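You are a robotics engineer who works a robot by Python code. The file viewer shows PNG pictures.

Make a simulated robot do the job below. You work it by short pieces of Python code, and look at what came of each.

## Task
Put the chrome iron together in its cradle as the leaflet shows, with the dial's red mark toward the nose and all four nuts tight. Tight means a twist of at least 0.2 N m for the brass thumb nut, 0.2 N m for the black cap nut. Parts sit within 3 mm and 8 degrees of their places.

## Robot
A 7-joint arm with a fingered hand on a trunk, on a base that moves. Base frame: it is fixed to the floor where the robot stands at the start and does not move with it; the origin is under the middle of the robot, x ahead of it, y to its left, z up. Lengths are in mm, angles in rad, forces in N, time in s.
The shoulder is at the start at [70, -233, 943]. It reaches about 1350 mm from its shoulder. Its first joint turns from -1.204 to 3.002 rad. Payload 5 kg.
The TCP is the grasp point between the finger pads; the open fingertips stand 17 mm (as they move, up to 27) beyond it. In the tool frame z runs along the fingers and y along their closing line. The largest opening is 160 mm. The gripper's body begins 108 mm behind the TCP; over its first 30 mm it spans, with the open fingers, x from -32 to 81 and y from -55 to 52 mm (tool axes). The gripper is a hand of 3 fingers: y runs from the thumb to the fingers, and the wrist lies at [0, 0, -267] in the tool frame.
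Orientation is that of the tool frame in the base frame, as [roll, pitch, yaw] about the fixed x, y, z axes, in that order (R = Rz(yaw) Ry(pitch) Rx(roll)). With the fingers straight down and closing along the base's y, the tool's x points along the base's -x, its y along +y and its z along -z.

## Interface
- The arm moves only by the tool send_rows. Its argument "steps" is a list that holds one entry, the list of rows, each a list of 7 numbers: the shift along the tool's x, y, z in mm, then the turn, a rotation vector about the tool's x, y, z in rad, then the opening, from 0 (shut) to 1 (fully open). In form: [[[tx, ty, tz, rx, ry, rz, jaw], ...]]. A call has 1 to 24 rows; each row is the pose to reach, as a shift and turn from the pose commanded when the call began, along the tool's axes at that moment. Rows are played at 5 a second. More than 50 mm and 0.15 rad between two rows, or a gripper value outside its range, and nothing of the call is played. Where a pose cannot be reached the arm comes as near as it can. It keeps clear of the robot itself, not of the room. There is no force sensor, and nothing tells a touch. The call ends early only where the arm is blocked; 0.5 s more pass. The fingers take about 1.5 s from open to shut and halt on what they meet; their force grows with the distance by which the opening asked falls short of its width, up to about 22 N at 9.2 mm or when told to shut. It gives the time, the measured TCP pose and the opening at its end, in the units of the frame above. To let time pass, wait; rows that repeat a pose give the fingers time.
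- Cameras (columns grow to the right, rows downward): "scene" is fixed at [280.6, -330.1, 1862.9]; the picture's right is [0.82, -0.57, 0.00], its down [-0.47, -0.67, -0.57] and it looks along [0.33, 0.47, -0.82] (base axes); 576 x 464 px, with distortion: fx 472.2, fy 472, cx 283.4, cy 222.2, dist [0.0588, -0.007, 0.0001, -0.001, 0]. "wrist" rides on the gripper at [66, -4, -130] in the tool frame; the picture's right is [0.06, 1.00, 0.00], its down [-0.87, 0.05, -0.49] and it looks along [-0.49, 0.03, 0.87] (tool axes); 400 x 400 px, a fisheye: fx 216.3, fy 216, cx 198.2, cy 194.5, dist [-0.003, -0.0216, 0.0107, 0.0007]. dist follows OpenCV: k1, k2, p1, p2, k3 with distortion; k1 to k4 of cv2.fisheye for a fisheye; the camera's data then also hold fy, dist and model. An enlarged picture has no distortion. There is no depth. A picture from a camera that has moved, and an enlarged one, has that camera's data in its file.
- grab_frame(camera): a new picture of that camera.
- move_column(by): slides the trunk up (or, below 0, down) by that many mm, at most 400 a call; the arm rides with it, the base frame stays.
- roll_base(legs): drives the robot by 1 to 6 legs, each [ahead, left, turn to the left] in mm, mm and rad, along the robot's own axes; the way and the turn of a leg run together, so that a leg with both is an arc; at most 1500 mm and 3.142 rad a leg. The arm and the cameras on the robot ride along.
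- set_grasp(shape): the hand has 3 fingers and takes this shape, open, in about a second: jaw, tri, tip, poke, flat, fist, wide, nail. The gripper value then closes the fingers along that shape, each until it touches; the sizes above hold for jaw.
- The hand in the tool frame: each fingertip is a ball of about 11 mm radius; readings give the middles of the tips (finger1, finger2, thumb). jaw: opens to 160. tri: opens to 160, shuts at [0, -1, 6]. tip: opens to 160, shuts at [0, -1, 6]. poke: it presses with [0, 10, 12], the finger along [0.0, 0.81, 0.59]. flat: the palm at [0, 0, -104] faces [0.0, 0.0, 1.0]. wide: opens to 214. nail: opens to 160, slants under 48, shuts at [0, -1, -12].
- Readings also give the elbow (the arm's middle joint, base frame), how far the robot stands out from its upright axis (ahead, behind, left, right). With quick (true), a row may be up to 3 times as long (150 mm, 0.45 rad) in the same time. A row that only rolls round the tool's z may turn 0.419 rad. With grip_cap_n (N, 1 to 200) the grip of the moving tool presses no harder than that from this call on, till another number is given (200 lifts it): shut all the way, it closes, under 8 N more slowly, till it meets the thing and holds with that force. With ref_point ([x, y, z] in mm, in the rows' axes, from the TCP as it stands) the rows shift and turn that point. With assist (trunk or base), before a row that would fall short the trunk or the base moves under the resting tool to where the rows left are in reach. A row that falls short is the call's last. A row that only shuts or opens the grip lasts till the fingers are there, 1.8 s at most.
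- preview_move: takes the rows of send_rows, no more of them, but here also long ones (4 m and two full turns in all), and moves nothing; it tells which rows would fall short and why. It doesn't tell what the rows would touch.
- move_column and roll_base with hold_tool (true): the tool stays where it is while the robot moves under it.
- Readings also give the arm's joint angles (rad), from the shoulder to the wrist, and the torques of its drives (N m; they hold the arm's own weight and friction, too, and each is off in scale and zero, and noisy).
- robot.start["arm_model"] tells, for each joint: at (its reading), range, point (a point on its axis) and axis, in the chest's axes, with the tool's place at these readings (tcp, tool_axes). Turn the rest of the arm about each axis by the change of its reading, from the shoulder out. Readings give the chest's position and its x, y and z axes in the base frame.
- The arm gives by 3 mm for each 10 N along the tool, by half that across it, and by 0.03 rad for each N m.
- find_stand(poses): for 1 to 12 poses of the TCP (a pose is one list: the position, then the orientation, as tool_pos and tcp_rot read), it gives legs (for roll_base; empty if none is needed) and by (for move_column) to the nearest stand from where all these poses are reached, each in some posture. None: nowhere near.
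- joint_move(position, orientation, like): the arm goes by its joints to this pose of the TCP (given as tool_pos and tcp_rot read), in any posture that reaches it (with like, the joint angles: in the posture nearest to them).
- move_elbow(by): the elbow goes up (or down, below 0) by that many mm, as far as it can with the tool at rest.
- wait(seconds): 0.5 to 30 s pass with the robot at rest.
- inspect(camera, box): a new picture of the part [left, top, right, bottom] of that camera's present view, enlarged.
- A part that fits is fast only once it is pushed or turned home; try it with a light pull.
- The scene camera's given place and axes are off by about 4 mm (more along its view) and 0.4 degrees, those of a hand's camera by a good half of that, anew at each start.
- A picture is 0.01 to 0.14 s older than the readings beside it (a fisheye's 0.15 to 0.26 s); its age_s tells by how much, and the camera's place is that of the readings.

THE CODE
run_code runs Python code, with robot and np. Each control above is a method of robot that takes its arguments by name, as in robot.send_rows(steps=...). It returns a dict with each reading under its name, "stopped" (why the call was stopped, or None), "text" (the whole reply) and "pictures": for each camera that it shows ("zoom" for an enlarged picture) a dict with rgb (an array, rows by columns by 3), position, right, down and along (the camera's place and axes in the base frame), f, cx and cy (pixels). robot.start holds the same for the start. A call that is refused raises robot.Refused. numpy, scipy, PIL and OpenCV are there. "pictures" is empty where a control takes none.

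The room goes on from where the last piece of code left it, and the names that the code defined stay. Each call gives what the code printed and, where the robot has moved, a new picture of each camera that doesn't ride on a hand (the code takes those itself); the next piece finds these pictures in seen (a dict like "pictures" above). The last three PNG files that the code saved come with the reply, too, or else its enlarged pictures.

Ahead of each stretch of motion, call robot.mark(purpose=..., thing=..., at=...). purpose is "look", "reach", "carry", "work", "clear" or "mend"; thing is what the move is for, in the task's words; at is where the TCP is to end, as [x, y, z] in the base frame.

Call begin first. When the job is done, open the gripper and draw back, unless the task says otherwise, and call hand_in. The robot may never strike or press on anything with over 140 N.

Request:
begin()

```text
The code runs in /workdir/runs/start0.
clock: 0.0
tool_pos: [267.3, 400.1, 1259.5]
tcp_rot: [-3.14, -0.002, -3.141]
opening: 159.8
shape: jaw
fingertips: [[15.1, 90.2, 7.6], [-14.3, 90.1, 7.4], [0.1, -92.0, 4.8]]
joint angles: [2.958, -0.251, -1.941, 1.237, 1.176, 1.66, -2.327]
joint torques: [15.16, 30.29, 2.72, -17.7, 0.04, -0.08, -0.16]
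elbow: [182.3, -61.0, 1465.8]
trunk travel left (down, up): [-333.0, 607.0]
robot x, y, heading: [-3.6, -0.3, -0.004]
stands out: [403.0, 280.0, 502.0, 317.0]
chest position: [2.3, 0.1, 942.0]
chest axes: [[1.0, 0.0, -0.0018], [0.0, 1.0, -0.0001], [0.0018, 0.0001, 1.0]]
at 0 s; pictures: scene
```

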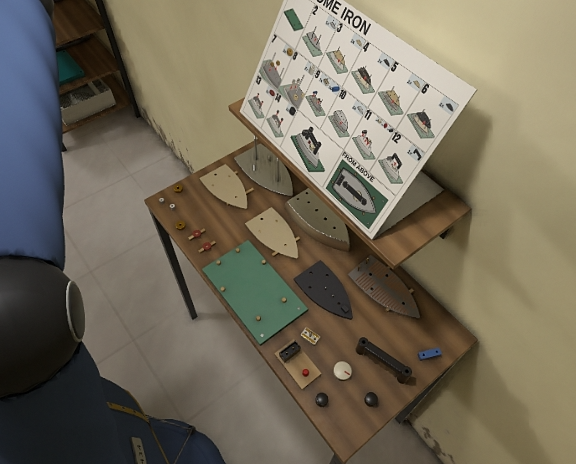

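```python
from PIL import Image
import json
print({k:(v if k!='pictures' else None) for k,v in robot.start.items()})
def sv(im,name):
    Image.fromarray(np.asarray(im).astype(np.uint8)).save(name)
def zoom(cam,box,name):
    r=robot.inspect(camera=cam,box=box)
    p=r['pictures']['zoom']
    sv(p['rgb'],name)
    return p
z1=zoom('scene',[235,0,485,245],'leaf.png')
print({k:v for k,v in z1.items() if k!='rgb'}, z1['rgb'].shape)
z2=zoom('scene',[140,130,360,350],'p1.png')
z3=zoom('scene',[260,230,480,450],'p2.png')
```

```text
{'stopped': None, 'text': 'clock: 0.0\ntool_pos: [267.3, 400.1, 1259.5]\ntcp_rot: [-3.14, -0.002, -3.141]\nopening: 159.8\nshape: jaw\nfingertips: [[15.1, 90.2, 7.6], [-14.3, 90.1, 7.4], [0.1, -92.0, 4.8]]\njoint angles: [2.958, -0.251, -1.941, 1.237, 1.176, 1.66, -2.327]\njoint torques: [15.16, 30.29, 2.72, -17.7, 0.04, -0.08, -0.16]\nelbow: [182.3, -61.0, 1465.8]\ntrunk travel left (down, up): [-333.0, 607.0]\nrobot x, y, heading: [-3.6, -0.3, -0.004]\nstands out: [403.0, 280.0, 502.0, 317.0]\nchest position: [2.3, 0.1, 942.0]\nchest axes: [[1.0, 0.0, -0.0018], [0.0, 1.0, -0.0001], [0.0018, 0.0001, 1.0]]', 'clock': 0.0, 'tool_pos': [267.3, 400.1, 1259.5], 'tcp_rot': [-3.14, -0.002, -3.141], 'opening': 159.8, 'shape': 'jaw', 'fingertips': [[15.1, 90.2, 7.6], [-14.3, 90.1, 7.4], [0.1, -92.0, 4.8]], 'joint angles': [2.958, -0.251, -1.941, 1.237, 1.176, 1.66, -2.327], 'joint torques': [15.16, 30.29, 2.72, -17.7, 0.04, -0.08, -0.16], 'elbow': [182.3, -61.0, 1465.8], 'trunk travel left (down, up)': [-333.0, 607.0], 'robot x, y, heading': [-3.6, -0.3, -0.004], 'stands out': [403.0, 280.0, 502.0, 317.0], 'chest position': [2.3, 0.1, 942.0], 'chest axes': [[1.0, 0.0, -0.0018], [0.0, 1.0, -0.0001], [0.0018, 0.0001, 1.0]], 'pictures': None, 'arm_model': {'at':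 [2.95903, -0.2522, -1.94028, 1.23657, 1.17548, 1.65911, -2.32617], 'range': [[-1.15192, 2.96706], [-0.40143, 2.56563], [-2.56563, 2.56563], [0.03491, 2.51327], [-1.46608, 1.46608], [-2.00713, 2.00713], [-3.00197, 3.00197]], 'point': [[68.3, -145.4, 0.6], [68.3, -233.3, 0.6], [97.6, -191.3, 161.1], [177.9, -59.3, 524.6], [330.0, 335.0, 577.0], [261.6, 399.3, 585.1], [261.8, 399.3, 530.1]], 'axis': [[0.0, -1.0, -0.0001], [0.9837, 0.0, -0.1798], [0.1741, 0.2494, 0.9526], [-0.9335, 0.3497, 0.0791], [0.0616, -0.0607, 0.9963], [-0.6855, -0.7281, -0.0019], [0.0025, 0.0003, -1.0]], 'slides': [False, False, False, False, False, False, False], 'tcp': [262.3, 399.4, 318.4], 'tool_axes': [[-1.0, -0.0001, -0.0025], [-0.0001, 1.0, 0.0003], [0.0025, 0.0003, -1.0]]}}
{'position': array([ 280.6, -330.1, 1862.9]), 'right': array([ 0.8193, -0.5734,  0.    ]), 'down': array([-0.4712, -0.6732, -0.5699]), 'along': array([ 0.3268,  0.4669, -0.8217]), 'f': 898.2, 'cx': 143.9, 'cy': 417.4, 'age_s': 0.103} (461, 576, 3)
at 0 s; pictures: leaf.png, p1.png, p2.png
```

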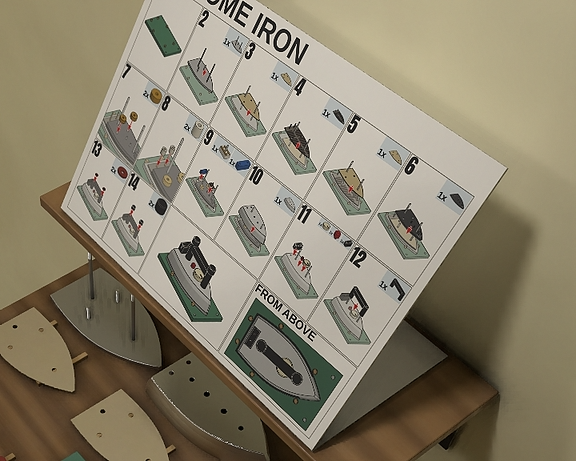

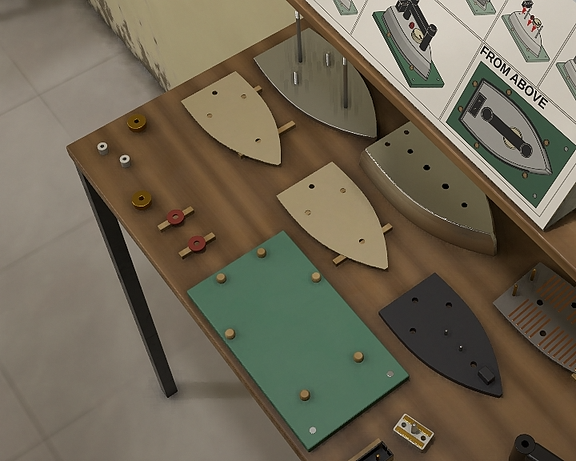

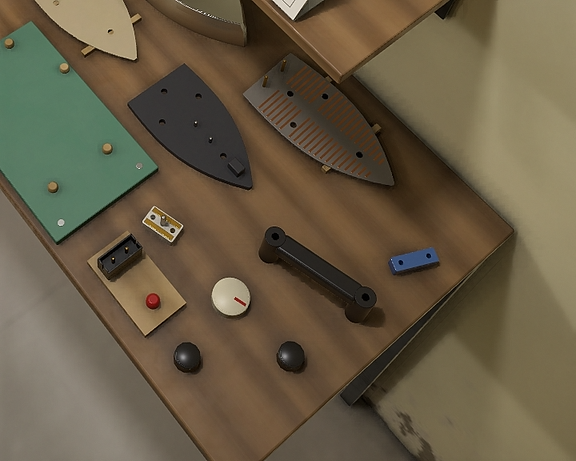

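```python
za=zoom('scene',[255,0,345,75],'l1.png')
zb=zoom('scene',[315,35,405,110],'l2.png')
zc=zoom('scene',[370,70,460,145],'l3.png')
print(za['f'],za['rgb'].shape)
```

```text
2968.6 (461, 576, 3)
at 0 s; pictures: l1.png, l2.png, l3.png
```

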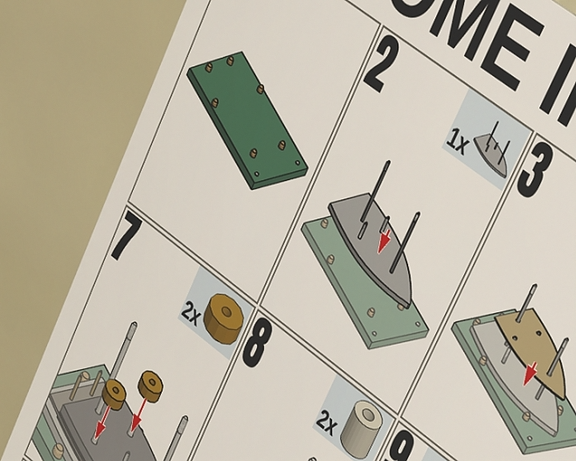

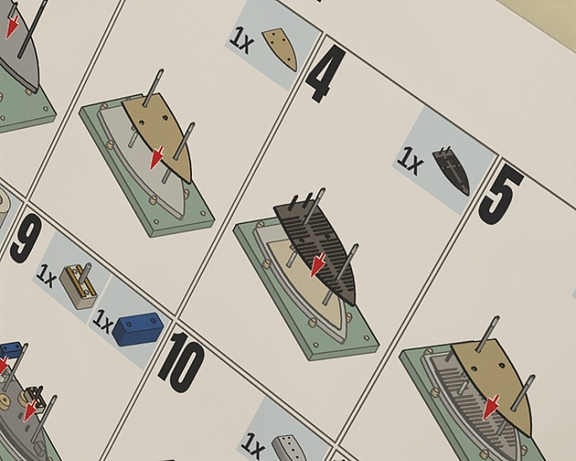

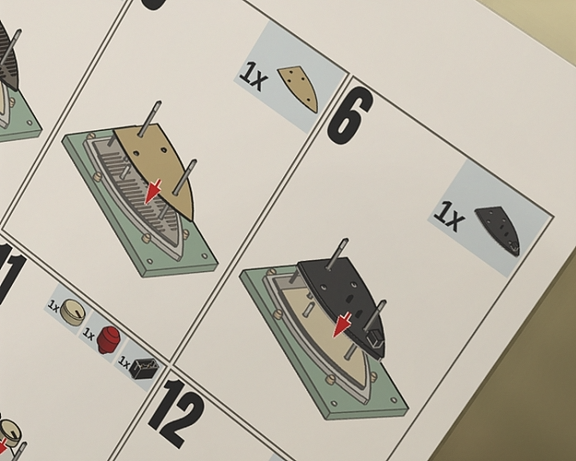

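```python
zd=zoom('scene',[240,40,330,115],'l4.png')
ze=zoom('scene',[295,75,385,150],'l5.png')
zf=zoom('scene',[340,110,430,190],'l6.png')
```

```text
at 0 s; pictures: l4.png, l5.png, l6.png
```

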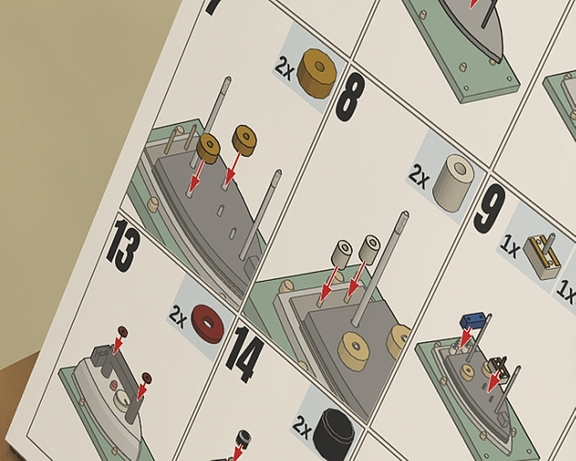

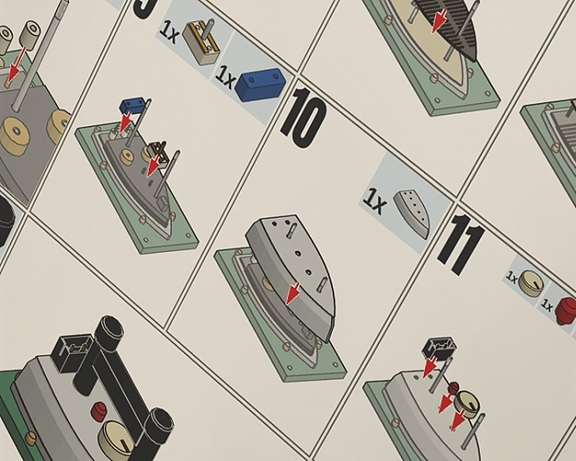

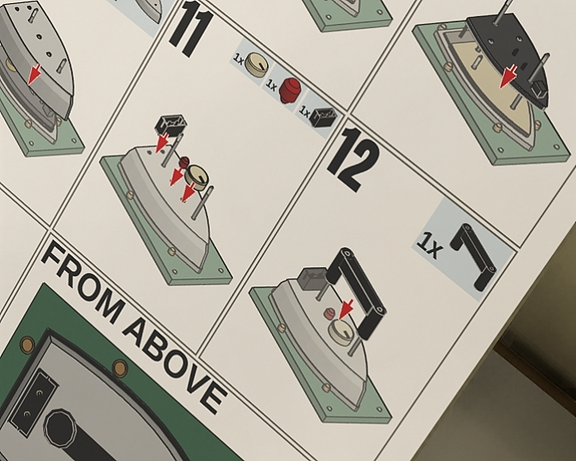

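```python
zg=zoom('scene',[230,75,310,145],'l7.png')
zh=zoom('scene',[270,110,350,185],'l8.png')
zi=zoom('scene',[315,145,405,235],'l9.png')
```

```text
at 0 s; pictures: l7.png, l8.png, l9.png
```

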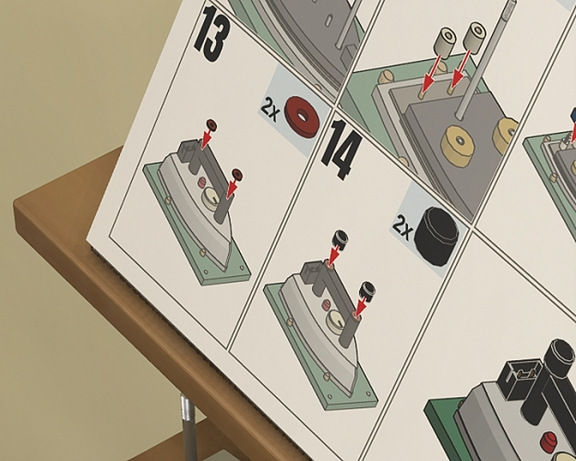

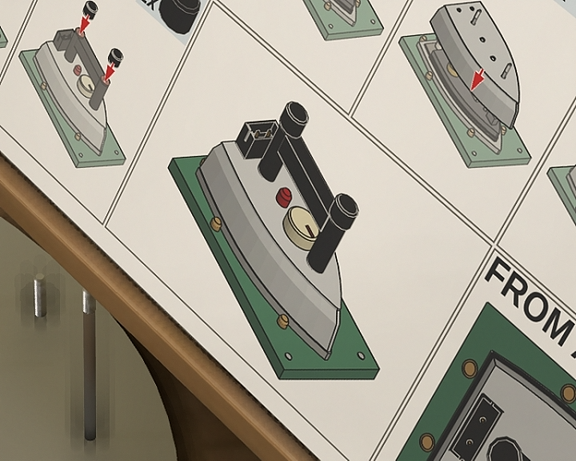

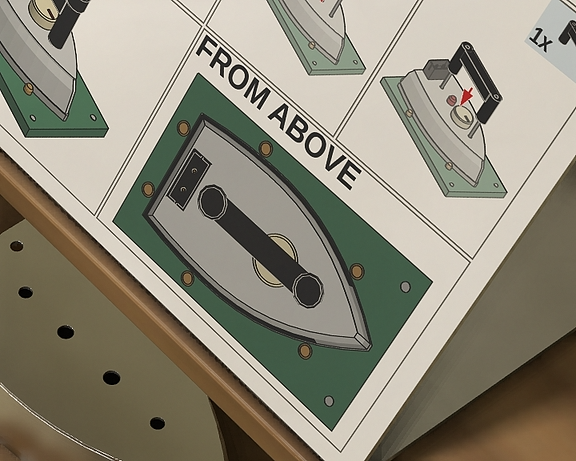

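```python
pa=zoom('scene',[145,175,235,260],'a.png')
pb=zoom('scene',[225,125,315,205],'b.png')
pc=zoom('scene',[275,175,365,255],'c.png')
```

```text
at 0 s; pictures: a.png, b.png, c.png
```

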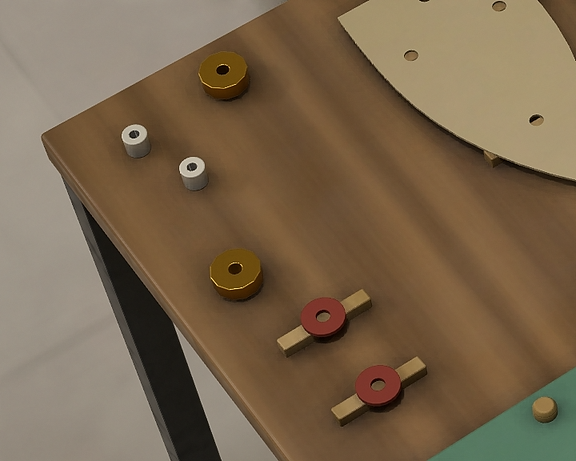

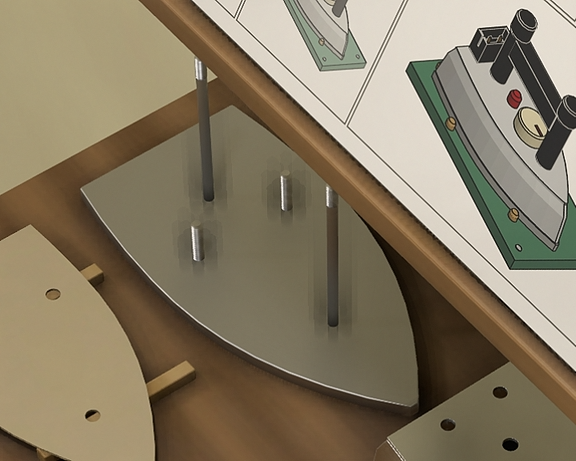

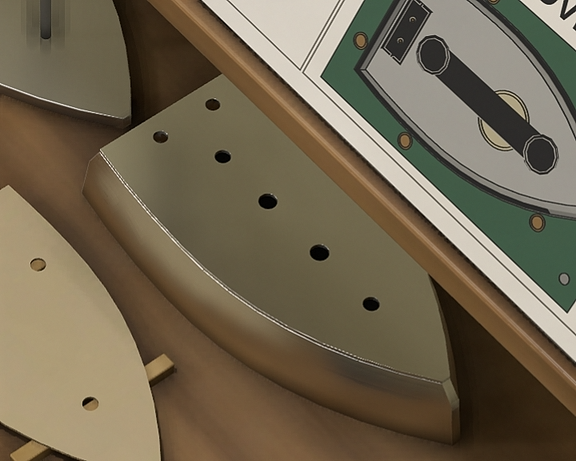

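```python
pd_=zoom('scene',[340,245,430,325],'a.png')
pe=zoom('scene',[280,250,370,325],'b.png')
pf=zoom('scene',[268,318,358,393],'c.png')
```

```text
at 0 s; pictures: a.png, b.png, c.png
```

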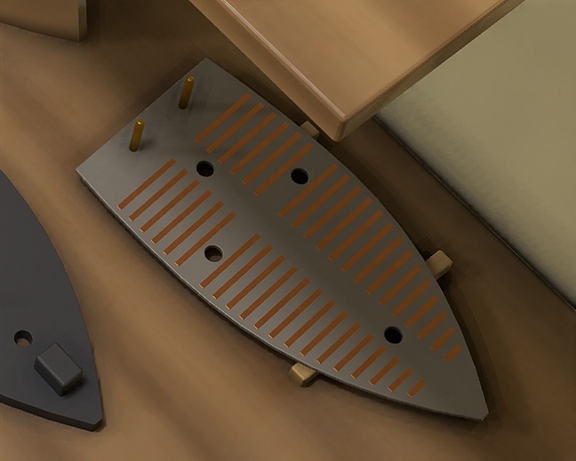

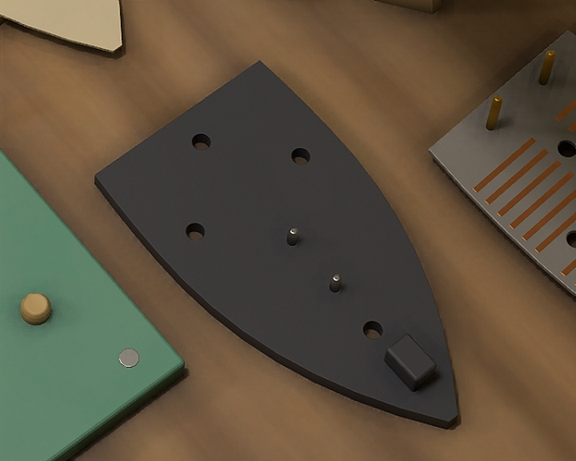

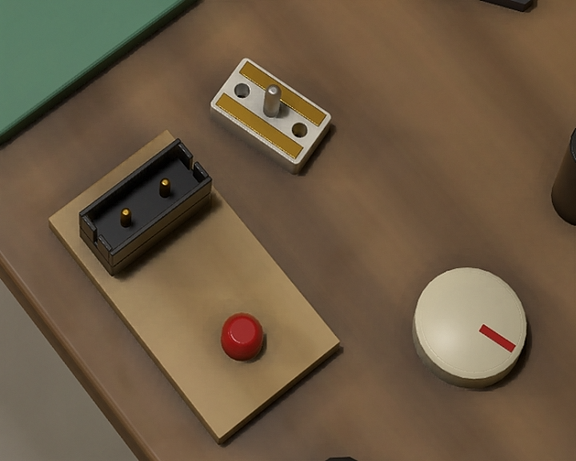

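```python
pg=zoom('scene',[350,325,450,400],'a.png')
ph=zoom('scene',[305,350,395,420],'b.png')
pi_=zoom('scene',[195,158,305,262],'c.png')
```

```text
at 0 s; pictures: a.png, b.png, c.png
```

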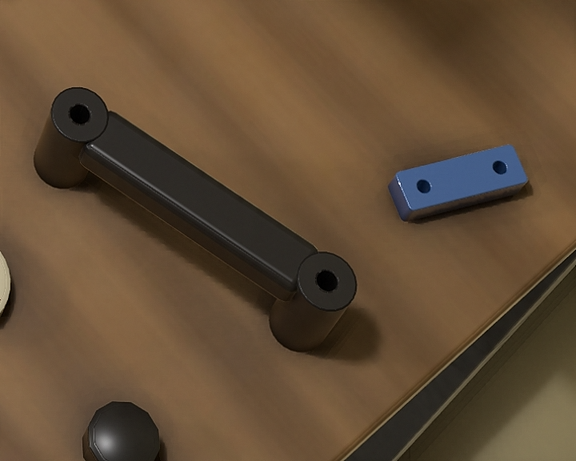

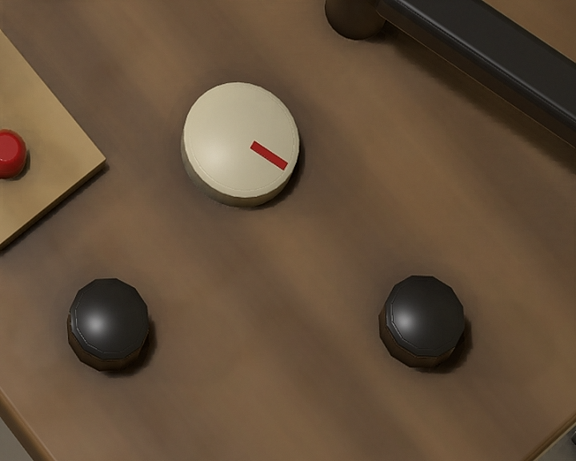

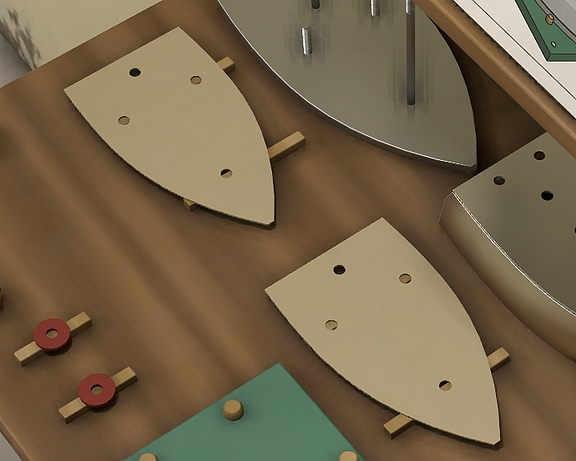

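```python
r=robot.grab_frame(camera='wrist')
print(r['text'])
w0=r['pictures']['wrist']
print({k:v for k,v in w0.items() if k!='rgb'})
sv(np.array(Image.fromarray(w0['rgb']).resize((1000,1000),Image.LANCZOS)),'w.png')
s0=robot.grab_frame(camera='scene')['pictures']['scene']
print({k:v for k,v in s0.items() if k!='rgb'})
sv(np.array(Image.fromarray(s0['rgb']).resize((1152,928),Image.LANCZOS)),'s.png')
```

```text
taken
{'position': array([ 200.4,  395.6, 1388.7]), 'right': array([-0.0631,  0.9981,  0.001 ]), 'down': array([0.8704, 0.0545, 0.4893]), 'along': array([ 0.4883,  0.0316, -0.8721]), 'f': 216.3, 'cx': 198.2, 'cy': 194.5, 'fy': 216.0, 'dist': array([-0.003 , -0.0216,  0.0107,  0.0007]), 'model': 'fisheye', 'age_s': 0.192}
{'position': array([ 280.6, -330.1, 1862.9]), 'right': array([ 0.8193, -0.5734,  0.    ]), 'down': array([-0.4712, -0.6732, -0.5699]), 'along': array([ 0.3268,  0.4669, -0.8217]), 'f': 472.2, 'cx': 283.4, 'cy': 222.2, 'fy': 472.0, 'dist': array([ 0.0588, -0.007 ,  0.0001, -0.001 ,  0.    ]), 'model': 'radial', 'age_s': 0.103}
at 0 s; pictures: w.png, s.png
```

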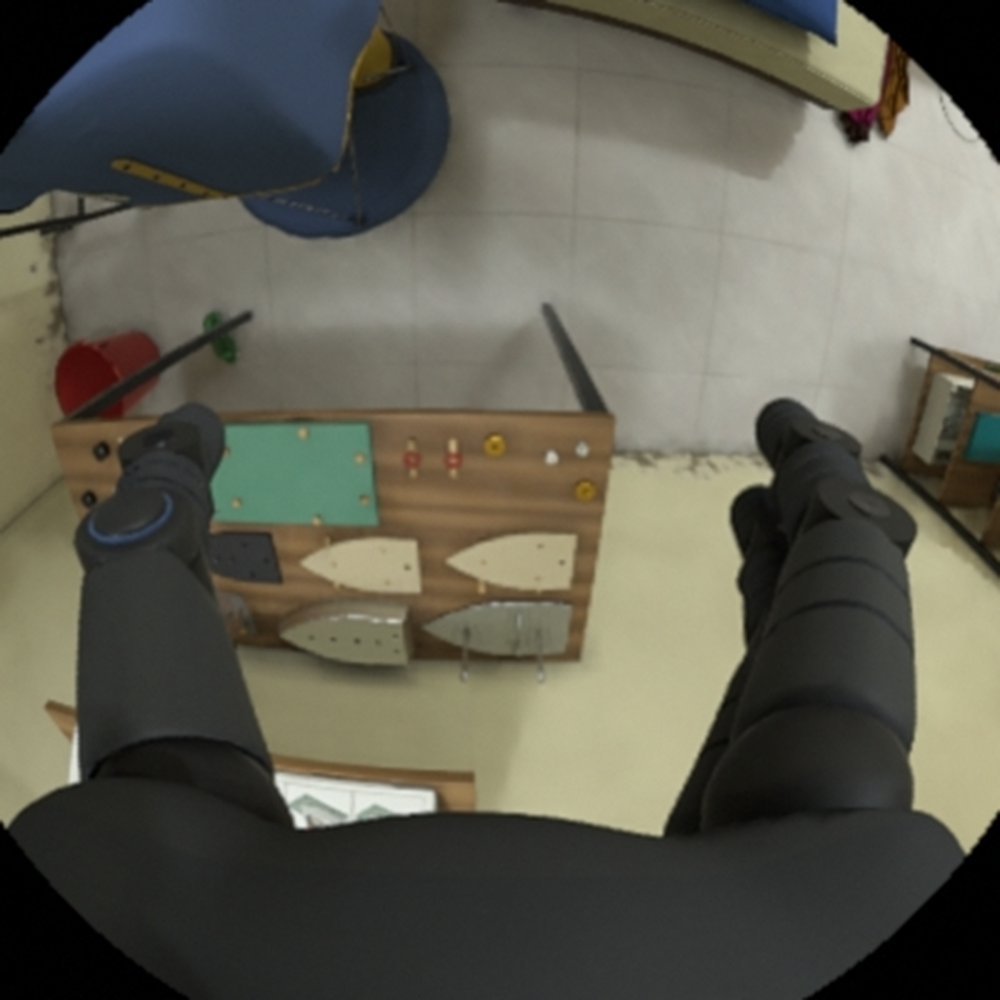

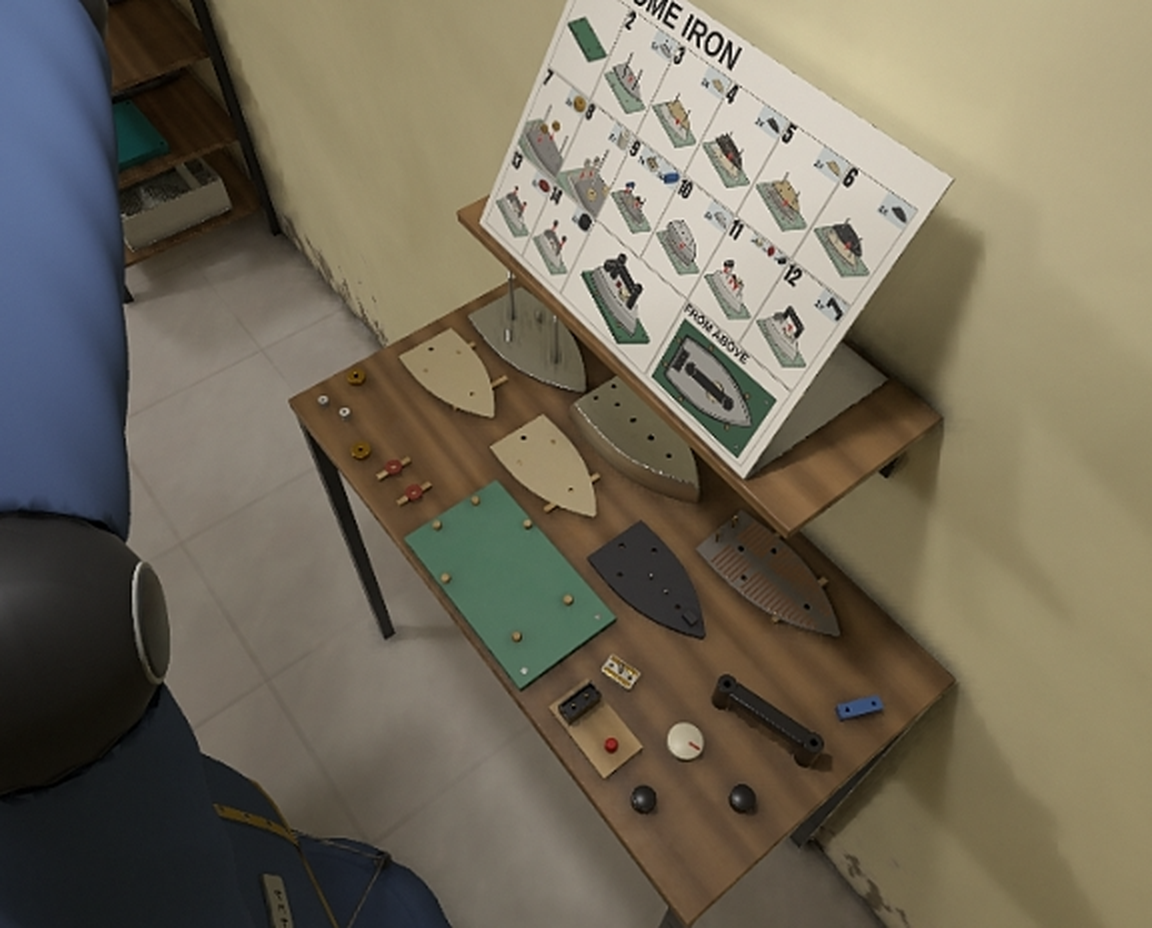

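```python
wa=zoom('wrist',[150,155,255,240],'a.png')
wb=zoom('wrist',[85,155,185,240],'b.png')
wc=zoom('wrist',[150,215,250,295],'c.png')
for p in (wa,wb,wc): print({k:v for k,v in p.items() if k!='rgb'},p['rgb'].shape)
```

```text
{'position': array([ 200.4,  395.6, 1388.7]), 'right': array([-0.0631,  0.9981,  0.001 ]), 'down': array([0.8704, 0.0545, 0.4893]), 'along': array([ 0.4883,  0.0316, -0.8721]), 'f': 794.9, 'cx': 182.9, 'cy': 187.9, 'age_s': 0.192} (400, 400, 3)
{'position': array([ 200.4,  395.6, 1388.7]), 'right': array([-0.0631,  0.9981,  0.001 ]), 'down': array([0.8704, 0.0545, 0.4893]), 'along': array([ 0.4883,  0.0316, -0.8721]), 'f': 757.3, 'cx': 445.9, 'cy': 187.6, 'age_s': 0.192} (400, 400, 3)
{'position': array([ 200.4,  395.6, 1388.7]), 'right': array([-0.0631,  0.9981,  0.001 ]), 'down': array([0.8704, 0.0545, 0.4893]), 'along': array([ 0.4883,  0.0316, -0.8721]), 'f': 784.4, 'cx': 192.4, 'cy': -39.1, 'age_s': 0.192} (400, 400, 3)
at 0 s; pictures: a.png, b.png, c.png
```

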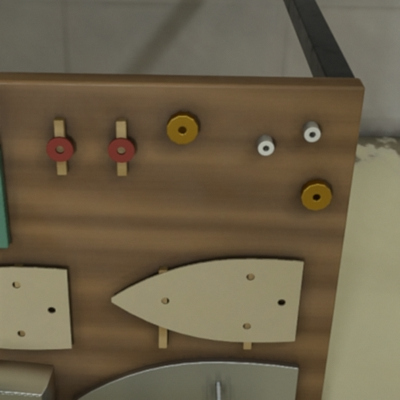

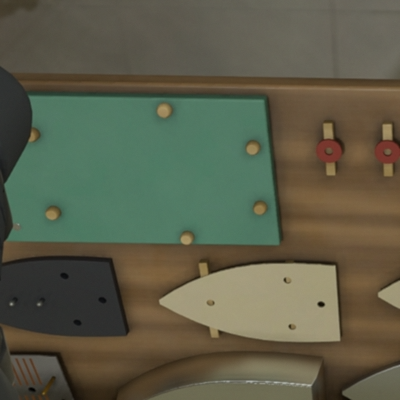

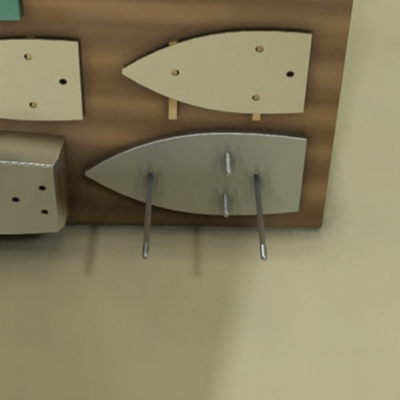

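```python
import cv2
from scipy.spatial.transform import Rotation as Rot
np.set_printoptions(precision=2,suppress=True,linewidth=160)
def ray(p,u,v):
    x=(u-p['cx'])/p['f']; y=(v-p['cy'])/p.get('fy',p['f'])
    if p.get('model')=='fisheye':
        q=cv2.fisheye.undistortPoints(np.array([[[x,y]]],float),np.eye(3),np.array(p['dist'],float))[0,0]; x,y=q
    elif p.get('model')=='radial':
        q=cv2.undistortPoints(np.array([[[x,y]]],float),np.eye(3),np.array(p['dist'],float))[0,0]; x,y=q
    d=x*np.array(p['right'])+y*np.array(p['down'])+np.array(p['along'])
    return np.array(p['position'],float),d/np.linalg.norm(d)
def onz(p,u,v,z):
    o,d=ray(p,u,v); return o+d*(z-o[2])/d[2]
def tri(*obs):
    A=np.zeros((3,3));b=np.zeros(3);R=[]
    for p,u,v in obs:
        o,d=ray(p,u,v);M=np.eye(3)-np.outer(d,d);A+=M;b+=M@o;R.append((o,M))
    X=np.linalg.solve(A,b)
    return X,[round(float(np.linalg.norm(M@(X-o))),2) for o,M in R]
def proj(p,X):
    X=np.array(X,float)-np.array(p['position'])
    x,y,z=X@np.array(p['right']),X@np.array(p['down']),X@np.array(p['along'])
    if p.get('model')=='fisheye':
        r=np.hypot(x,y);th=np.arctan2(r,z);k=p['dist'];td=th*(1+k[0]*th**2+k[1]*th**4+k[2]*th**6+k[3]*th**8)
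        s=td/max(r,1e-9);return np.array([p['cx']+p['f']*x*s,p['cy']+p['fy']*y*s])
    x/=z;y/=z
    if p.get('model')=='radial':
        k=p['dist'];r2=x*x+y*y;s=1+k[0]*r2+k[1]*r2*r2+k[4]*r2**3
        x,y=x*s+2*k[2]*x*y+k[3]*(r2+2*x*x),y*s+k[2]*(r2+2*y*y)+2*k[3]*x*y
    return np.array([p['cx']+p['f']*x,p['cy']+p.get('fy',p['f'])*y])
print('nutA',tri((pa,223,70),(wa,316.5,197)))
print('nutB',tri((pa,235,268),(wa,182,130)))
print('bead1',tri((pa,134,134),(wa,312,134)))
print('bead2',tri((pa,192,167),(wa,266,148)))
print('wash1',tri((pa,323,316),(wa,121,150)))
print('wash2',tri((pa,378,384),(wa,60,149)))
print('tablecorner',tri((pa,42,135),(wa,364,86)))
print('micaA h1',tri((pi_,135,72),(wa,281.5,302)))
print('micaA h2',tri((pi_,196,80),(wa,247,326)))
print('micaA h3',tri((pi_,124,120),(wa,250.5,277)))
print('micaA h4',tri((pi_,226,173),(wa,165.5,301)))
print('micaB h1',tri((pi_,339,269),(wb,321,304)))
print('micaB h4',tri((pi_,445,385),(wb,210.5,302.5)))
print('sole corner',tri((pb,80,188),(wc,306,138)))
print('sole corner2',tri((pb,233,105),(wc,299,211)))
print('sole nose',tri((pb,413,404),(wc,85,174)))
print('rod1 base',tri((pb,209,199),(wc,256,177)))
print('rod2 base',tri((pb,333,324),(wc,150,176)))
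print('stud1 top',tri((pb,195,226),(wc,227.5,171)))
print('stud2 top',tri((pb,285,173),(wc,226,214)))
print('rod1 top?',tri((pb,200,58),(wc,264,257)))
print('rod2 top?',tri((pb,331,185),(wc,145.5,256)))
```

```text
nutA (array([518.61, 526.12, 823.84]), [0.24, 0.24])
nutB (array([465.16, 412.1 , 823.09]), [0.03, 0.03])
bead1 (array([461.58, 514.03, 824.91]), [0.16, 0.16])
bead2 (array([476.54, 479.57, 823.41]), [0.03, 0.03])
wash1 (array([487.5 , 364.65, 819.6 ]), [0.03, 0.03])
wash2 (array([490.23, 315.85, 818.56]), [0.07, 0.07])
tablecorner (array([424.5 , 551.38, 811.6 ]), [0.36, 0.36])
micaA h1 (array([630.73, 511.87, 820.09]), [0.87, 0.87])
micaA h2 (array([660.14, 483.93, 819.4 ]), [0.72, 0.72])
micaA h3 (array([604.74, 481.15, 820.36]), [0.56, 0.56])
micaA h4 (array([636.27, 408.19, 819.12]), [0.37, 0.37])
micaB h1 (array([654.12, 306.48, 817.68]), [0.52, 0.52])
micaB h4 (array([659.64, 201.87, 816.53]), [0.41, 0.41])
sole corner (array([708.67, 537.78, 817.6 ]), [1.3, 1.3])
sole corner2 (array([807.08, 543.76, 815.89]), [0.67, 0.67])
sole nose (array([768.19, 325.99, 816.94]), [0.48, 0.48])
rod1 base (array([759.91, 494.28, 818.1 ]), [0.05, 0.05])
rod2 base (array([765.2 , 389.77, 817.75]), [0.22, 0.22])
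stud1 top (array([732.42, 463.36, 841.64]), [1.22, 1.22])
stud2 top (array([788.81, 466.75, 842.  ]), [1.33, 1.33])
rod1 top? (array([760.52, 495.1 , 915.56]), [1.32, 1.32])
rod2 top? (array([765.71, 390.96, 915.38]), [1.16, 1.16])
at 0 s; pictures: none, as the robot has not moved
```

```python
def S(u,v): return (s0,(u+.5)/2-.5,(v+.5)/2-.5)
def W(u,v): return (w0,(u+.5)/2.5-.5,(v+.5)/2.5-.5)
print('shelf FL',tri(S(458,212),W(474,778)))
print('shelf FR',tri(S(790,528),W(46,706)))
print('leaflet BL',tri(S(480,222),W(437,791)))
ZT=811
for n,q in dict(tFL=(289,401),tFR=(686,925),tBR=(957,681)).items(): print(n,onz(*S(*q),ZT))
zs=tri(S(458,212),W(474,778))[0][2]
for n,q in dict(sFR=(790,528),sBR=(942,418),lBR=(744,477),lstand=(888,382)).items(): print(n,onz(*S(*q),zs))
print('cradle pegs')
zc1=zoom('scene',[198,235,288,310],'a.png')
zc2=zoom('scene',[225,280,315,350],'b.png')
wd=zoom('wrist',[100,290,200,350],'c.png')
```

```text
shelf FL (array([ 647.01,  406.15, 1138.32]), [4.62, 4.62])
shelf FR (array([ 674.17, -105.35, 1138.06]), [3.87, 3.87])
leaflet BL (array([ 655.38,  372.  , 1147.91]), [2.29, 2.29])
tFL [424.23 550.74 811.  ]
tFR [ 463.37 -274.57  811.  ]
tBR [ 875.74 -257.2   811.  ]
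sFR [ 678.   -103.16 1138.32]
sBR [ 876.64  -96.07 1138.32]
lBR [ 680.23  -39.83 1138.32]
lstand [ 867.15  -36.28 1138.32]
cradle pegs
at 0 s; pictures: a.png, b.png, c.png
```

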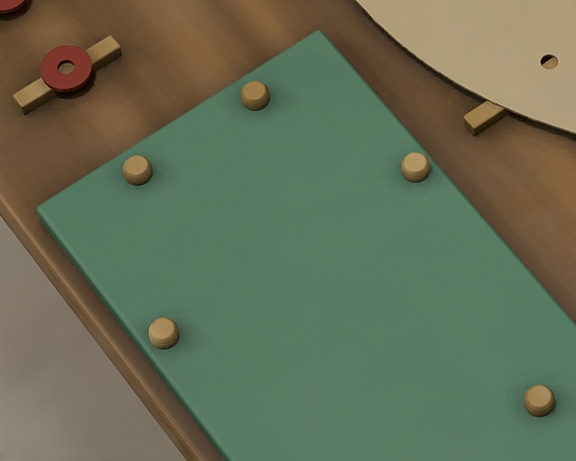

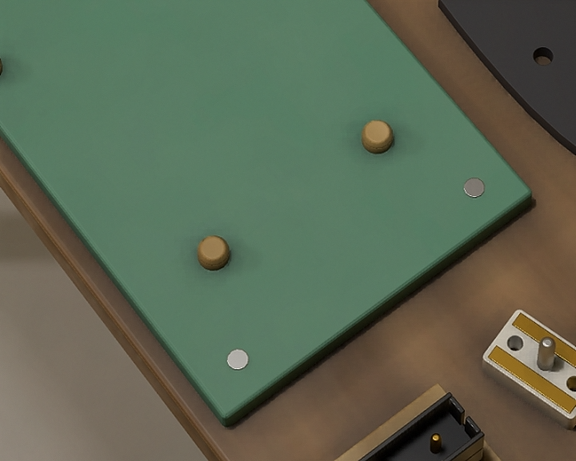

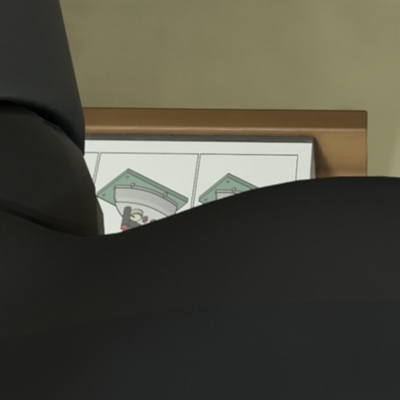

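```python
print('peg heel far',tri((zc1,255,93),(wb,261,209)))
print('peg heel near',tri((zc1,137,168),(wb,254,149)))
print('peg side far',tri((zc1,415,164),(wb,186.5,239.5)))
print('peg side near',tri((zc1,163,330),(wb,164,111)))
print('peg nose far',tri((zc2,377,133),(wb,52,214)))
print('peg nose near',tri((zc2,213,249),(wb,32,135)))
print('corner far heel',tri((zc1,319,31),(wb,279,244)))
print('corner near heel',tri((zc1,38,208),(wb,268,98)))
print('screw far',tri((zc2,474,187),(wb,16,226)))
print('pp h1',tri((pe,201,142),(wb,102,300)))
print('pp h2',tri((pe,300,156),(wb,77.5,322.5)))
print('pp h3',tri((pe,195,231),(wb,64.5,275.5)))
f1=zoom('wrist',[20,150,110,240],'a.png')
f2=zoom('wrist',[285,150,375,240],'b.png')
f3=zoom('wrist',[100,230,180,275],'c.png')
```

```text
peg heel far (array([548.07, 256.79, 823.08]), [0.36, 0.36])
peg heel near (array([489.61, 254.14, 823.  ]), [0.71, 0.71])
peg side far (array([583.49, 189.28, 824.18]), [0.17, 0.17])
peg side near (array([459.89, 183.81, 823.58]), [0.24, 0.24])
peg nose far (array([565.29,  74.43, 822.86]), [0.16, 0.16])
peg nose near (array([489.79,  71.56, 821.21]), [0.0, 0.0])
corner far heel (array([587.53, 269.86, 818.25]), [0.14, 0.14])
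corner near heel (array([447.86, 266.15, 813.42]), [0.0, 0.0])
screw far (array([583.38,  37.4 , 818.  ]), [0.43, 0.43])
pp h1 (array([664.71,  98.64, 814.24]), [0.25, 0.25])
pp h2 (array([693.99,  70.52, 813.88]), [0.25, 0.25])
pp h3 (array([638.68,  67.97, 813.52]), [0.33, 0.33])
at 0 s; pictures: a.png, b.png, c.png
```

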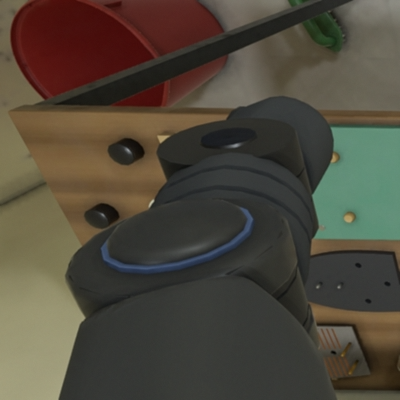

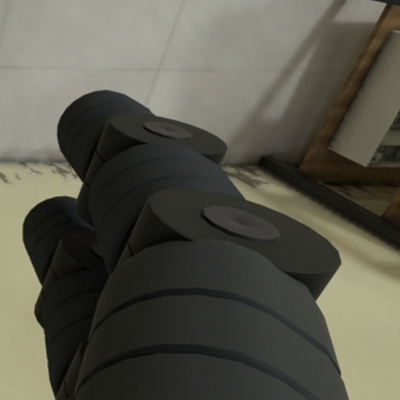

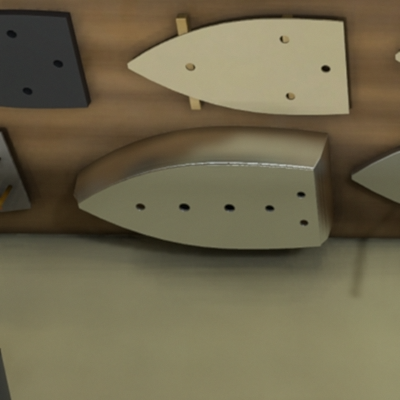

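```python
def Rrpy(rpy): return Rot.from_euler('xyz',rpy).as_matrix()
st=robot.start
T0p=np.array(st['tool_pos']);T0R=Rrpy(st['tcp_rot'])
def toolray(p,u,v,P=T0p,R=T0R):
    o,d=ray(p,u,v); return R.T@(o-P),R.T@d
def onx(p,u,v,x,P=T0p,R=T0R):
    o,d=toolray(p,u,v,P,R); return o+d*(x-o[0])/d[0]
print('cam in tool',T0R.T@(w0['position']-T0p),T0R.T@w0['right'],T0R.T@w0['down'],T0R.T@w0['along'])
print('tip f1 proj',proj(f2,T0p+T0R@np.array(st['fingertips'][0])),proj(f2,T0p+T0R@np.array(st['fingertips'][1])),'thumb',proj(f1,T0p+T0R@np.array(st['fingertips'][2])))
for x in (26,28,30):
    print(x,'f1 discs',onx(f2,167,131,x),onx(f2,241,222,x),'thumb',onx(f1,228,139,x-15),onx(f1,165,232,x-15))
print('shelf FL top',tri((zg,14,202),(wd,366,127)))
print('shelf FL bot',tri((zg,17,232),(wd,366,110)))
print('leaflet BL',tri((zg,86,243),(wd,313,141)))
print('elbow px',proj(s0,st['elbow']))
g1=zoom('wrist',[290,150,345,205],'a.png')
g2=zoom('wrist',[40,150,100,210],'b.png')
g3=zoom('scene',[370,190,480,290],'c.png')
```

```text
cam in tool [  67.16   -4.67 -129.06] [ 0.06  1.   -0.  ] [-0.87  0.05 -0.49] [-0.49  0.03  0.87]
tip f1 proj [112.64 131.01] [ 73.79 229.88] thumb [287.84 150.06]
26 f1 discs [ 26.    82.58 -19.22] [ 26.    70.85 -55.3 ] thumb [ 11.   -92.52 -13.23] [ 11.   -80.34 -49.16]
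28 f1 discs [ 28.    78.34 -24.56] [ 28.    67.18 -58.89] thumb [ 13.   -89.39 -17.36] [ 13.   -77.64 -52.01]
30 f1 discs [ 30.   74.1 -29.9] [ 30.    63.51 -62.47] thumb [ 15.   -86.26 -21.48] [ 15.   -74.95 -54.85]
shelf FL top (array([ 647.08,  406.47, 1141.37]), [2.19, 2.19])
shelf FL bot (array([ 646.51,  405.78, 1129.61]), [1.69, 1.69])
leaflet BL (array([ 653.76,  370.62, 1147.39]), [1.42, 1.42])
elbow px [ 13.42 327.26]
at 0 s; pictures: a.png, b.png, c.png
```

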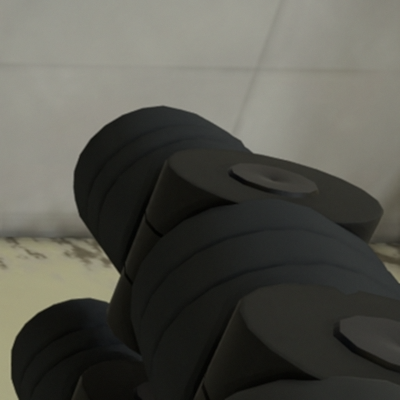

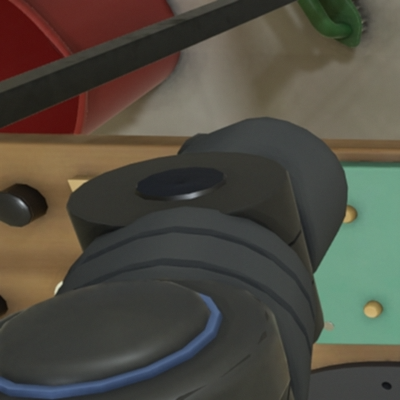

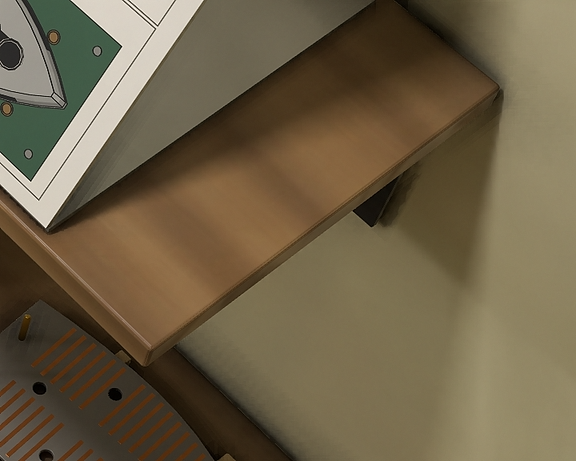

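```python
from scipy.optimize import least_squares
AM=st['arm_model']
AQ=np.array(AM['at']);AP=np.array(AM['point']);AX=np.array(AM['axis']);AX/=np.linalg.norm(AX,axis=1)[:,None];AR=np.array(AM['range'])
ATCP=np.array(AM['tcp']);ATA=np.array(AM['tool_axes']).T
def fk(q,cp,cR=np.eye(3)):
    R=np.eye(3);t=np.zeros(3);pts=[];axs=[]
    for i in range(7):
        pts.append(R@AP[i]+t);axs.append(R@AX[i])
        Ri=Rot.from_rotvec(AX[i]*(q[i]-AQ[i])).as_matrix()
        t=t+R@(AP[i]-Ri@AP[i]);R=R@Ri
    P=np.array(pts)@cR.T+cp
    return cR@(R@ATCP+t)+cp,cR@R@ATA,P,np.array(axs)@cR.T
print(fk(st['joint angles'],np.array(st['chest position']),np.array(st['chest axes']).T)[:3])
TA=np.radians(2.71)
EX=np.array([np.cos(TA),np.sin(TA),0]);EY=np.array([-np.sin(TA),np.cos(TA),0]);EZ=np.array([0,0,1.])
SH0=np.array([647,406.5,1127.])
def shelf_d(X):
    X=np.atleast_2d(X)-SH0
    a=X@EX;b=X@EY;c=X[:,2]
    def box(lo,hi):
        Q=np.stack([a,b,c],1);return np.linalg.norm(np.maximum(np.maximum(np.array(lo)-Q,Q-np.array(hi)),0),axis=1)
    d1=box([0,-511,0],[205,0,20])
    # leaflet: leaning board
    n=np.array([-0.85,0.53]);dl=np.maximum((a-8)*n[0]+(c-20)*n[1],0)
    d2=np.sqrt(np.maximum(dl,box([8,-1e4,20],[205,1e4,340]))**2+np.maximum(np.maximum(-450-b,b+35),0)**2)
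    return np.minimum(d1,d2)
def seg(a,b,n=25): return a+(b-a)*np.linspace(0,1,n)[:,None]
def clear(q,cp,cR=np.eye(3)):
    p,R,P,A=fk(q,cp,cR)
    return dict(fore=shelf_d(seg(P[3],P[4])).min().round(),link=shelf_d(seg(P[4],P[5])).min().round(),hand=shelf_d(seg(P[5],p)).min().round(),elbow=P[3].round(),j5=P[4].round(),wrist=P[5].round())
def ik(p,R,cp,q0,w=0.5,extra=None):
    def f(q):
        pp,RR,P,A=fk(q,cp)
        r=[*(pp-p),*(300*Rot.from_matrix(RR@R.T).as_rotvec()),*(w*(q-q0))]
        if extra: r+=list(extra(q,P))
        return r
    s=least_squares(f,np.clip(q0,AR[:,0]+.011,AR[:,1]-.011),bounds=(AR[:,0]+.01,AR[:,1]-.01))
    return s.x,np.linalg.norm(s.fun[:6])
def Rdown(yaw):
    # tool z down, tool x (camera side) along azimuth yaw
    x=np.array([np.cos(yaw),np.sin(yaw),0]);z=np.array([0,0,-1.]);return np.stack([x,np.cross(z,x),z],1)
def lean(R,az,th):
    # lean the wrist toward azimuth az by th
    return Rot.from_rotvec(np.array([-np.sin(az),np.cos(az),0])*th).as_matrix()@R
def rpy(R): return Rot.from_matrix(R).as_euler('xyz').tolist()
q0=np.array(st['joint angles'])
for by in (300,400,500):
  for dz in (0,-200,-320):
    cp=np.array([2.3,by,942+dz])
    q=q0.copy();pa_=fk(q,cp)[0];Rg=Rdown(np.pi/2+TA);pg_=np.array([762,469,828.])
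    for s in np.linspace(0,1,12)[1:]:
        q,e=ik(pa_+(pg_-pa_)*s,Rdown(np.pi+(np.pi/2+TA-np.pi)*s),cp,q)
    print(by,dz,q,round(e,1),clear(q,cp))
```

```text
(array([ 266.12,  398.75, 1260.19]), array([[-1., -0.,  0.],
       [-0.,  1.,  0.],
       [-0.,  0., -1.]]), array([[  70.6 , -145.3 ,  942.49],
       [  70.6 , -233.2 ,  942.5 ],
       [ 100.36, -191.38, 1102.96],
       [ 181.75,  -59.8 , 1466.37],
       [ 334.34,  334.34, 1518.57],
       [ 265.98,  398.66, 1526.89],
       [ 266.06,  398.66, 1471.89]]))
300 0 [ 2.52 -0.21 -2.56  1.57 -0.3   0.92 -2.83] 0.0 {'fore': np.float64(28.0), 'link': np.float64(34.0), 'hand': np.float64(66.0), 'elbow': array([ 412.,  206., 1368.]), 'j5': array([ 692.,  443., 1152.]), 'wrist': array([ 762.,  469., 1095.])}
300 -200 [ 2.68 -0.2  -2.56  1.39 -0.31  1.24 -2.88] 0.0 {'fore': np.float64(13.0), 'link': np.float64(34.0), 'hand': np.float64(66.0), 'elbow': array([ 341.,  197., 1219.]), 'j5': array([ 677.,  442., 1125.]), 'wrist': array([ 762.,  469., 1095.])}
300 -320 [ 2.73 -0.21 -2.56  1.22 -0.42  1.44 -2.99] 7.4 {'fore': np.float64(32.0), 'link': np.float64(46.0), 'hand': np.float64(63.0), 'elbow': array([ 318.,  202., 1110.]), 'j5': array([ 666.,  447., 1104.]), 'wrist': array([ 758.,  465., 1093.])}
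400 0 [ 2.53 -0.06 -2.56  1.69 -0.43  0.85 -2.99] 1.4 {'fore': np.float64(40.0), 'link': np.float64(48.0), 'hand': np.float64(66.0), 'elbow': array([ 417.,  221., 1383.]), 'j5': array([ 692.,  455., 1157.]), 'wrist': array([ 761.,  469., 1095.])}
400 -200 [ 2.72 -0.05 -2.56  1.54 -0.42  1.15 -2.99] 18.1 {'fore': np.float64(27.0), 'link': np.float64(44.0), 'hand': np.float64(65.0), 'elbow': array([ 330.,  215., 1240.]), 'j5': array([ 666.,  452., 1129.]), 'wrist': array([ 752.,  467., 1092.])}
400 -320 [ 2.48 -0.02 -2.56  1.02  1.46  1.89 -1.22] 21.5 {'fore': np.float64(54.0), 'link': np.float64(44.0), 'hand': np.float64(69.0), 'elbow': array([ 438.,  200., 1048.]), 'j5': array([ 816.,  395., 1073.]), 'wrist': array([ 783.,  478., 1103.])}
500 0 [ 2.55  0.09 -2.56  1.82 -0.52  0.74 -2.99] 42.3 {'fore': np.float64(57.0), 'link': np.float64(67.0), 'hand': np.float64(79.0), 'elbow': array([ 407.,  237., 1393.]), 'j5': array([ 672.,  474., 1160.]), 'wrist': array([ 737.,  481., 1092.])}
500 -200 [ 2.75  0.11 -2.56  1.68 -0.49  1.04 -2.99] 60.3 {'fore': np.float64(46.0), 'link': np.float64(56.0), 'hand': np.float64(74.0), 'elbow': array([ 313.,  227., 1249.]), 'j5': array([ 647.,  462., 1129.]), 'wrist': array([ 730.,  472., 1086.])}
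500 -320 [ 2.49  0.12 -2.53  1.11  1.46  2.   -1.25] 30.8 {'fore': np.float64(59.0), 'link': np.float64(46.0), 'hand': np.float64(68.0), 'elbow': array([ 433.,  219., 1050.]), 'j5': array([ 820.,  397., 1068.]), 'wrist': array([ 792.,  478., 1107.])}
at 0 s; pictures: none, as the robot has not moved
```

```python
def Rz(a): return Rot.from_rotvec([0,0,a]).as_matrix()
def ik2(p,R,cp,cR,q0,w=0.5,extra=None):
    def f(q):
        pp,RR,P,A=fk(q,cp,cR)
        r=[*(pp-p),*(300*Rot.from_matrix(RR@R.T).as_rotvec()),*(w*(q-q0))]
        if extra: r+=list(extra(q,P))
        return r
    s=least_squares(f,np.clip(q0,AR[:,0]+.011,AR[:,1]-.011),bounds=(AR[:,0]+.01,AR[:,1]-.01),max_nfev=60)
    return s.x,np.linalg.norm(s.fun[:6])
def family(p,R,base,dz,q3s=(-2.5,-2.2,-1.9,-1.6,-1.3,-1.0),seed=None):
    cp=np.array([base[0]+6,base[1],942+dz]);cR=Rz(base[2]);out=[]
    q=np.array([2.4,0.2,-2.3,1.6,0,1.0,0]) if seed is None else seed
    for q3 in q3s:
        best=None
        for q7 in (q[6],-2.5,2.5):
            qq=q.copy();qq[6]=q7;qq[2]=q3
            s,e=ik2(p,R,cp,cR,qq,w=0.01,extra=lambda q,P:[300*(q[2]-q3)])
            if best is None or e<best[1]: best=(s,e)
            if e<0.5: break
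        s,e=best
        if e<1: 
            q=s;c=clear(s,cp,cR);out.append((s,c))
            print('   ',s,'fore',c['fore'],'link',c['link'],'hand',c['hand'],'elb',c['elbow'],'j5',c['j5'])
    return out
Rg=Rdown(-np.pi/2+TA);pg_=np.array([762,469,828.])
for base in ((0,400,0),(0,600,0),(0,500,-0.5),(0,700,0)):
  for dz in (0,-250):
    print(base,dz);family(pg_,Rg,base,dz)
```

```text
(0, 400, 0) 0
    [ 2.51 -0.03 -2.5   1.69 -0.53  0.83  0.1 ] fore 42.0 link 51.0 hand 66.0 elb [ 431.  204. 1377.] j5 [ 693.  459. 1158.]
    [ 2.33  0.12 -2.2   1.65 -0.99  0.72 -0.12] fore 39.0 link 60.0 hand 66.0 elb [ 495.  132. 1315.] j5 [ 700.  473. 1166.]
    [ 2.14  0.2  -1.9   1.6  -1.35  0.55 -0.25] fore 12.0 link 61.0 hand 66.0 elb [ 550.   90. 1233.] j5 [ 714.  479. 1175.]
(0, 400, 0) -250
    [ 2.71 -0.06 -2.5   1.42 -0.73  1.25 -0.13] fore 41.0 link 65.0 hand 66.0 elb [ 337.  223. 1187.] j5 [ 673.  477. 1124.]
    [ 2.54  0.01 -2.2   1.3  -1.38  1.08 -0.55] fore 36.0 link 66.0 hand 66.0 elb [ 409.  189. 1145.] j5 [ 689.  509. 1139.]
(0, 600, 0) 0
    [ 2.5   0.3  -2.5   1.81 -0.82  0.72 -0.25] fore 60.0 link 63.0 hand 66.0 elb [ 425.  221. 1359.] j5 [ 701.  481. 1166.]
    [ 2.33  0.44 -2.2   1.78 -1.18  0.61 -0.38] fore 45.0 link 63.0 hand 66.0 elb [ 468.  155. 1285.] j5 [ 711.  486. 1172.]
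    [ 2.14  0.52 -1.9   1.74 -1.46  0.47 -0.45] fore 19.0 link 63.0 hand 65.0 elb [ 507.  119. 1204.] j5 [ 722.  486. 1178.]
(0, 600, 0) -250
    [ 2.7   0.2  -2.5   1.52 -1.13  1.11 -0.59] fore 65.0 link 66.0 hand 66.0 elb [ 338.  277. 1182.] j5 [ 690.  513. 1136.]
(0, 500, -0.5) 0
    [ 2.42 -0.3  -2.2   1.44 -0.7   0.9  -0.23] fore 53.0 link 64.0 hand 66.0 elb [ 368.  261. 1324.] j5 [ 689.  482. 1153.]
    [ 2.2  -0.23 -1.9   1.35 -1.23  0.7  -0.52] fore 45.0 link 65.0 hand 66.0 elb [ 420.  194. 1251.] j5 [ 708.  496. 1167.]
(0, 500, -0.5) -250
    [ 2.74 -0.36 -2.5   1.23  0.13  1.38  0.31] fore 26.0 link 32.0 hand 66.0 elb [ 262.  344. 1157.] j5 [ 675.  437. 1113.]
    [ 2.6  -0.38 -2.2   1.05 -1.2   1.32 -0.77] fore 89.0 link 66.0 hand 66.0 elb [ 315.  334. 1119.] j5 [ 693.  529. 1118.]
(0, 700, 0) 0
    [ 2.49  0.46 -2.5   1.82 -0.97  0.67 -0.44] fore 64.0 link 64.0 hand 66.0 elb [ 409.  236. 1332.] j5 [ 708.  491. 1169.]
    [ 2.32  0.59 -2.2   1.79 -1.28  0.56 -0.54] fore 49.0 link 64.0 hand 66.0 elb [ 442.  179. 1257.] j5 [ 718.  492. 1175.]
(0, 700, 0) -250
    [ 2.68  0.33 -2.5   1.51 -1.32  1.04 -0.82] fore 73.0 link 66.0 hand 66.0 elb [ 339.  308. 1163.] j5 [ 704.  526. 1143.]
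at 0 s; pictures: none, as the robot has not moved
```

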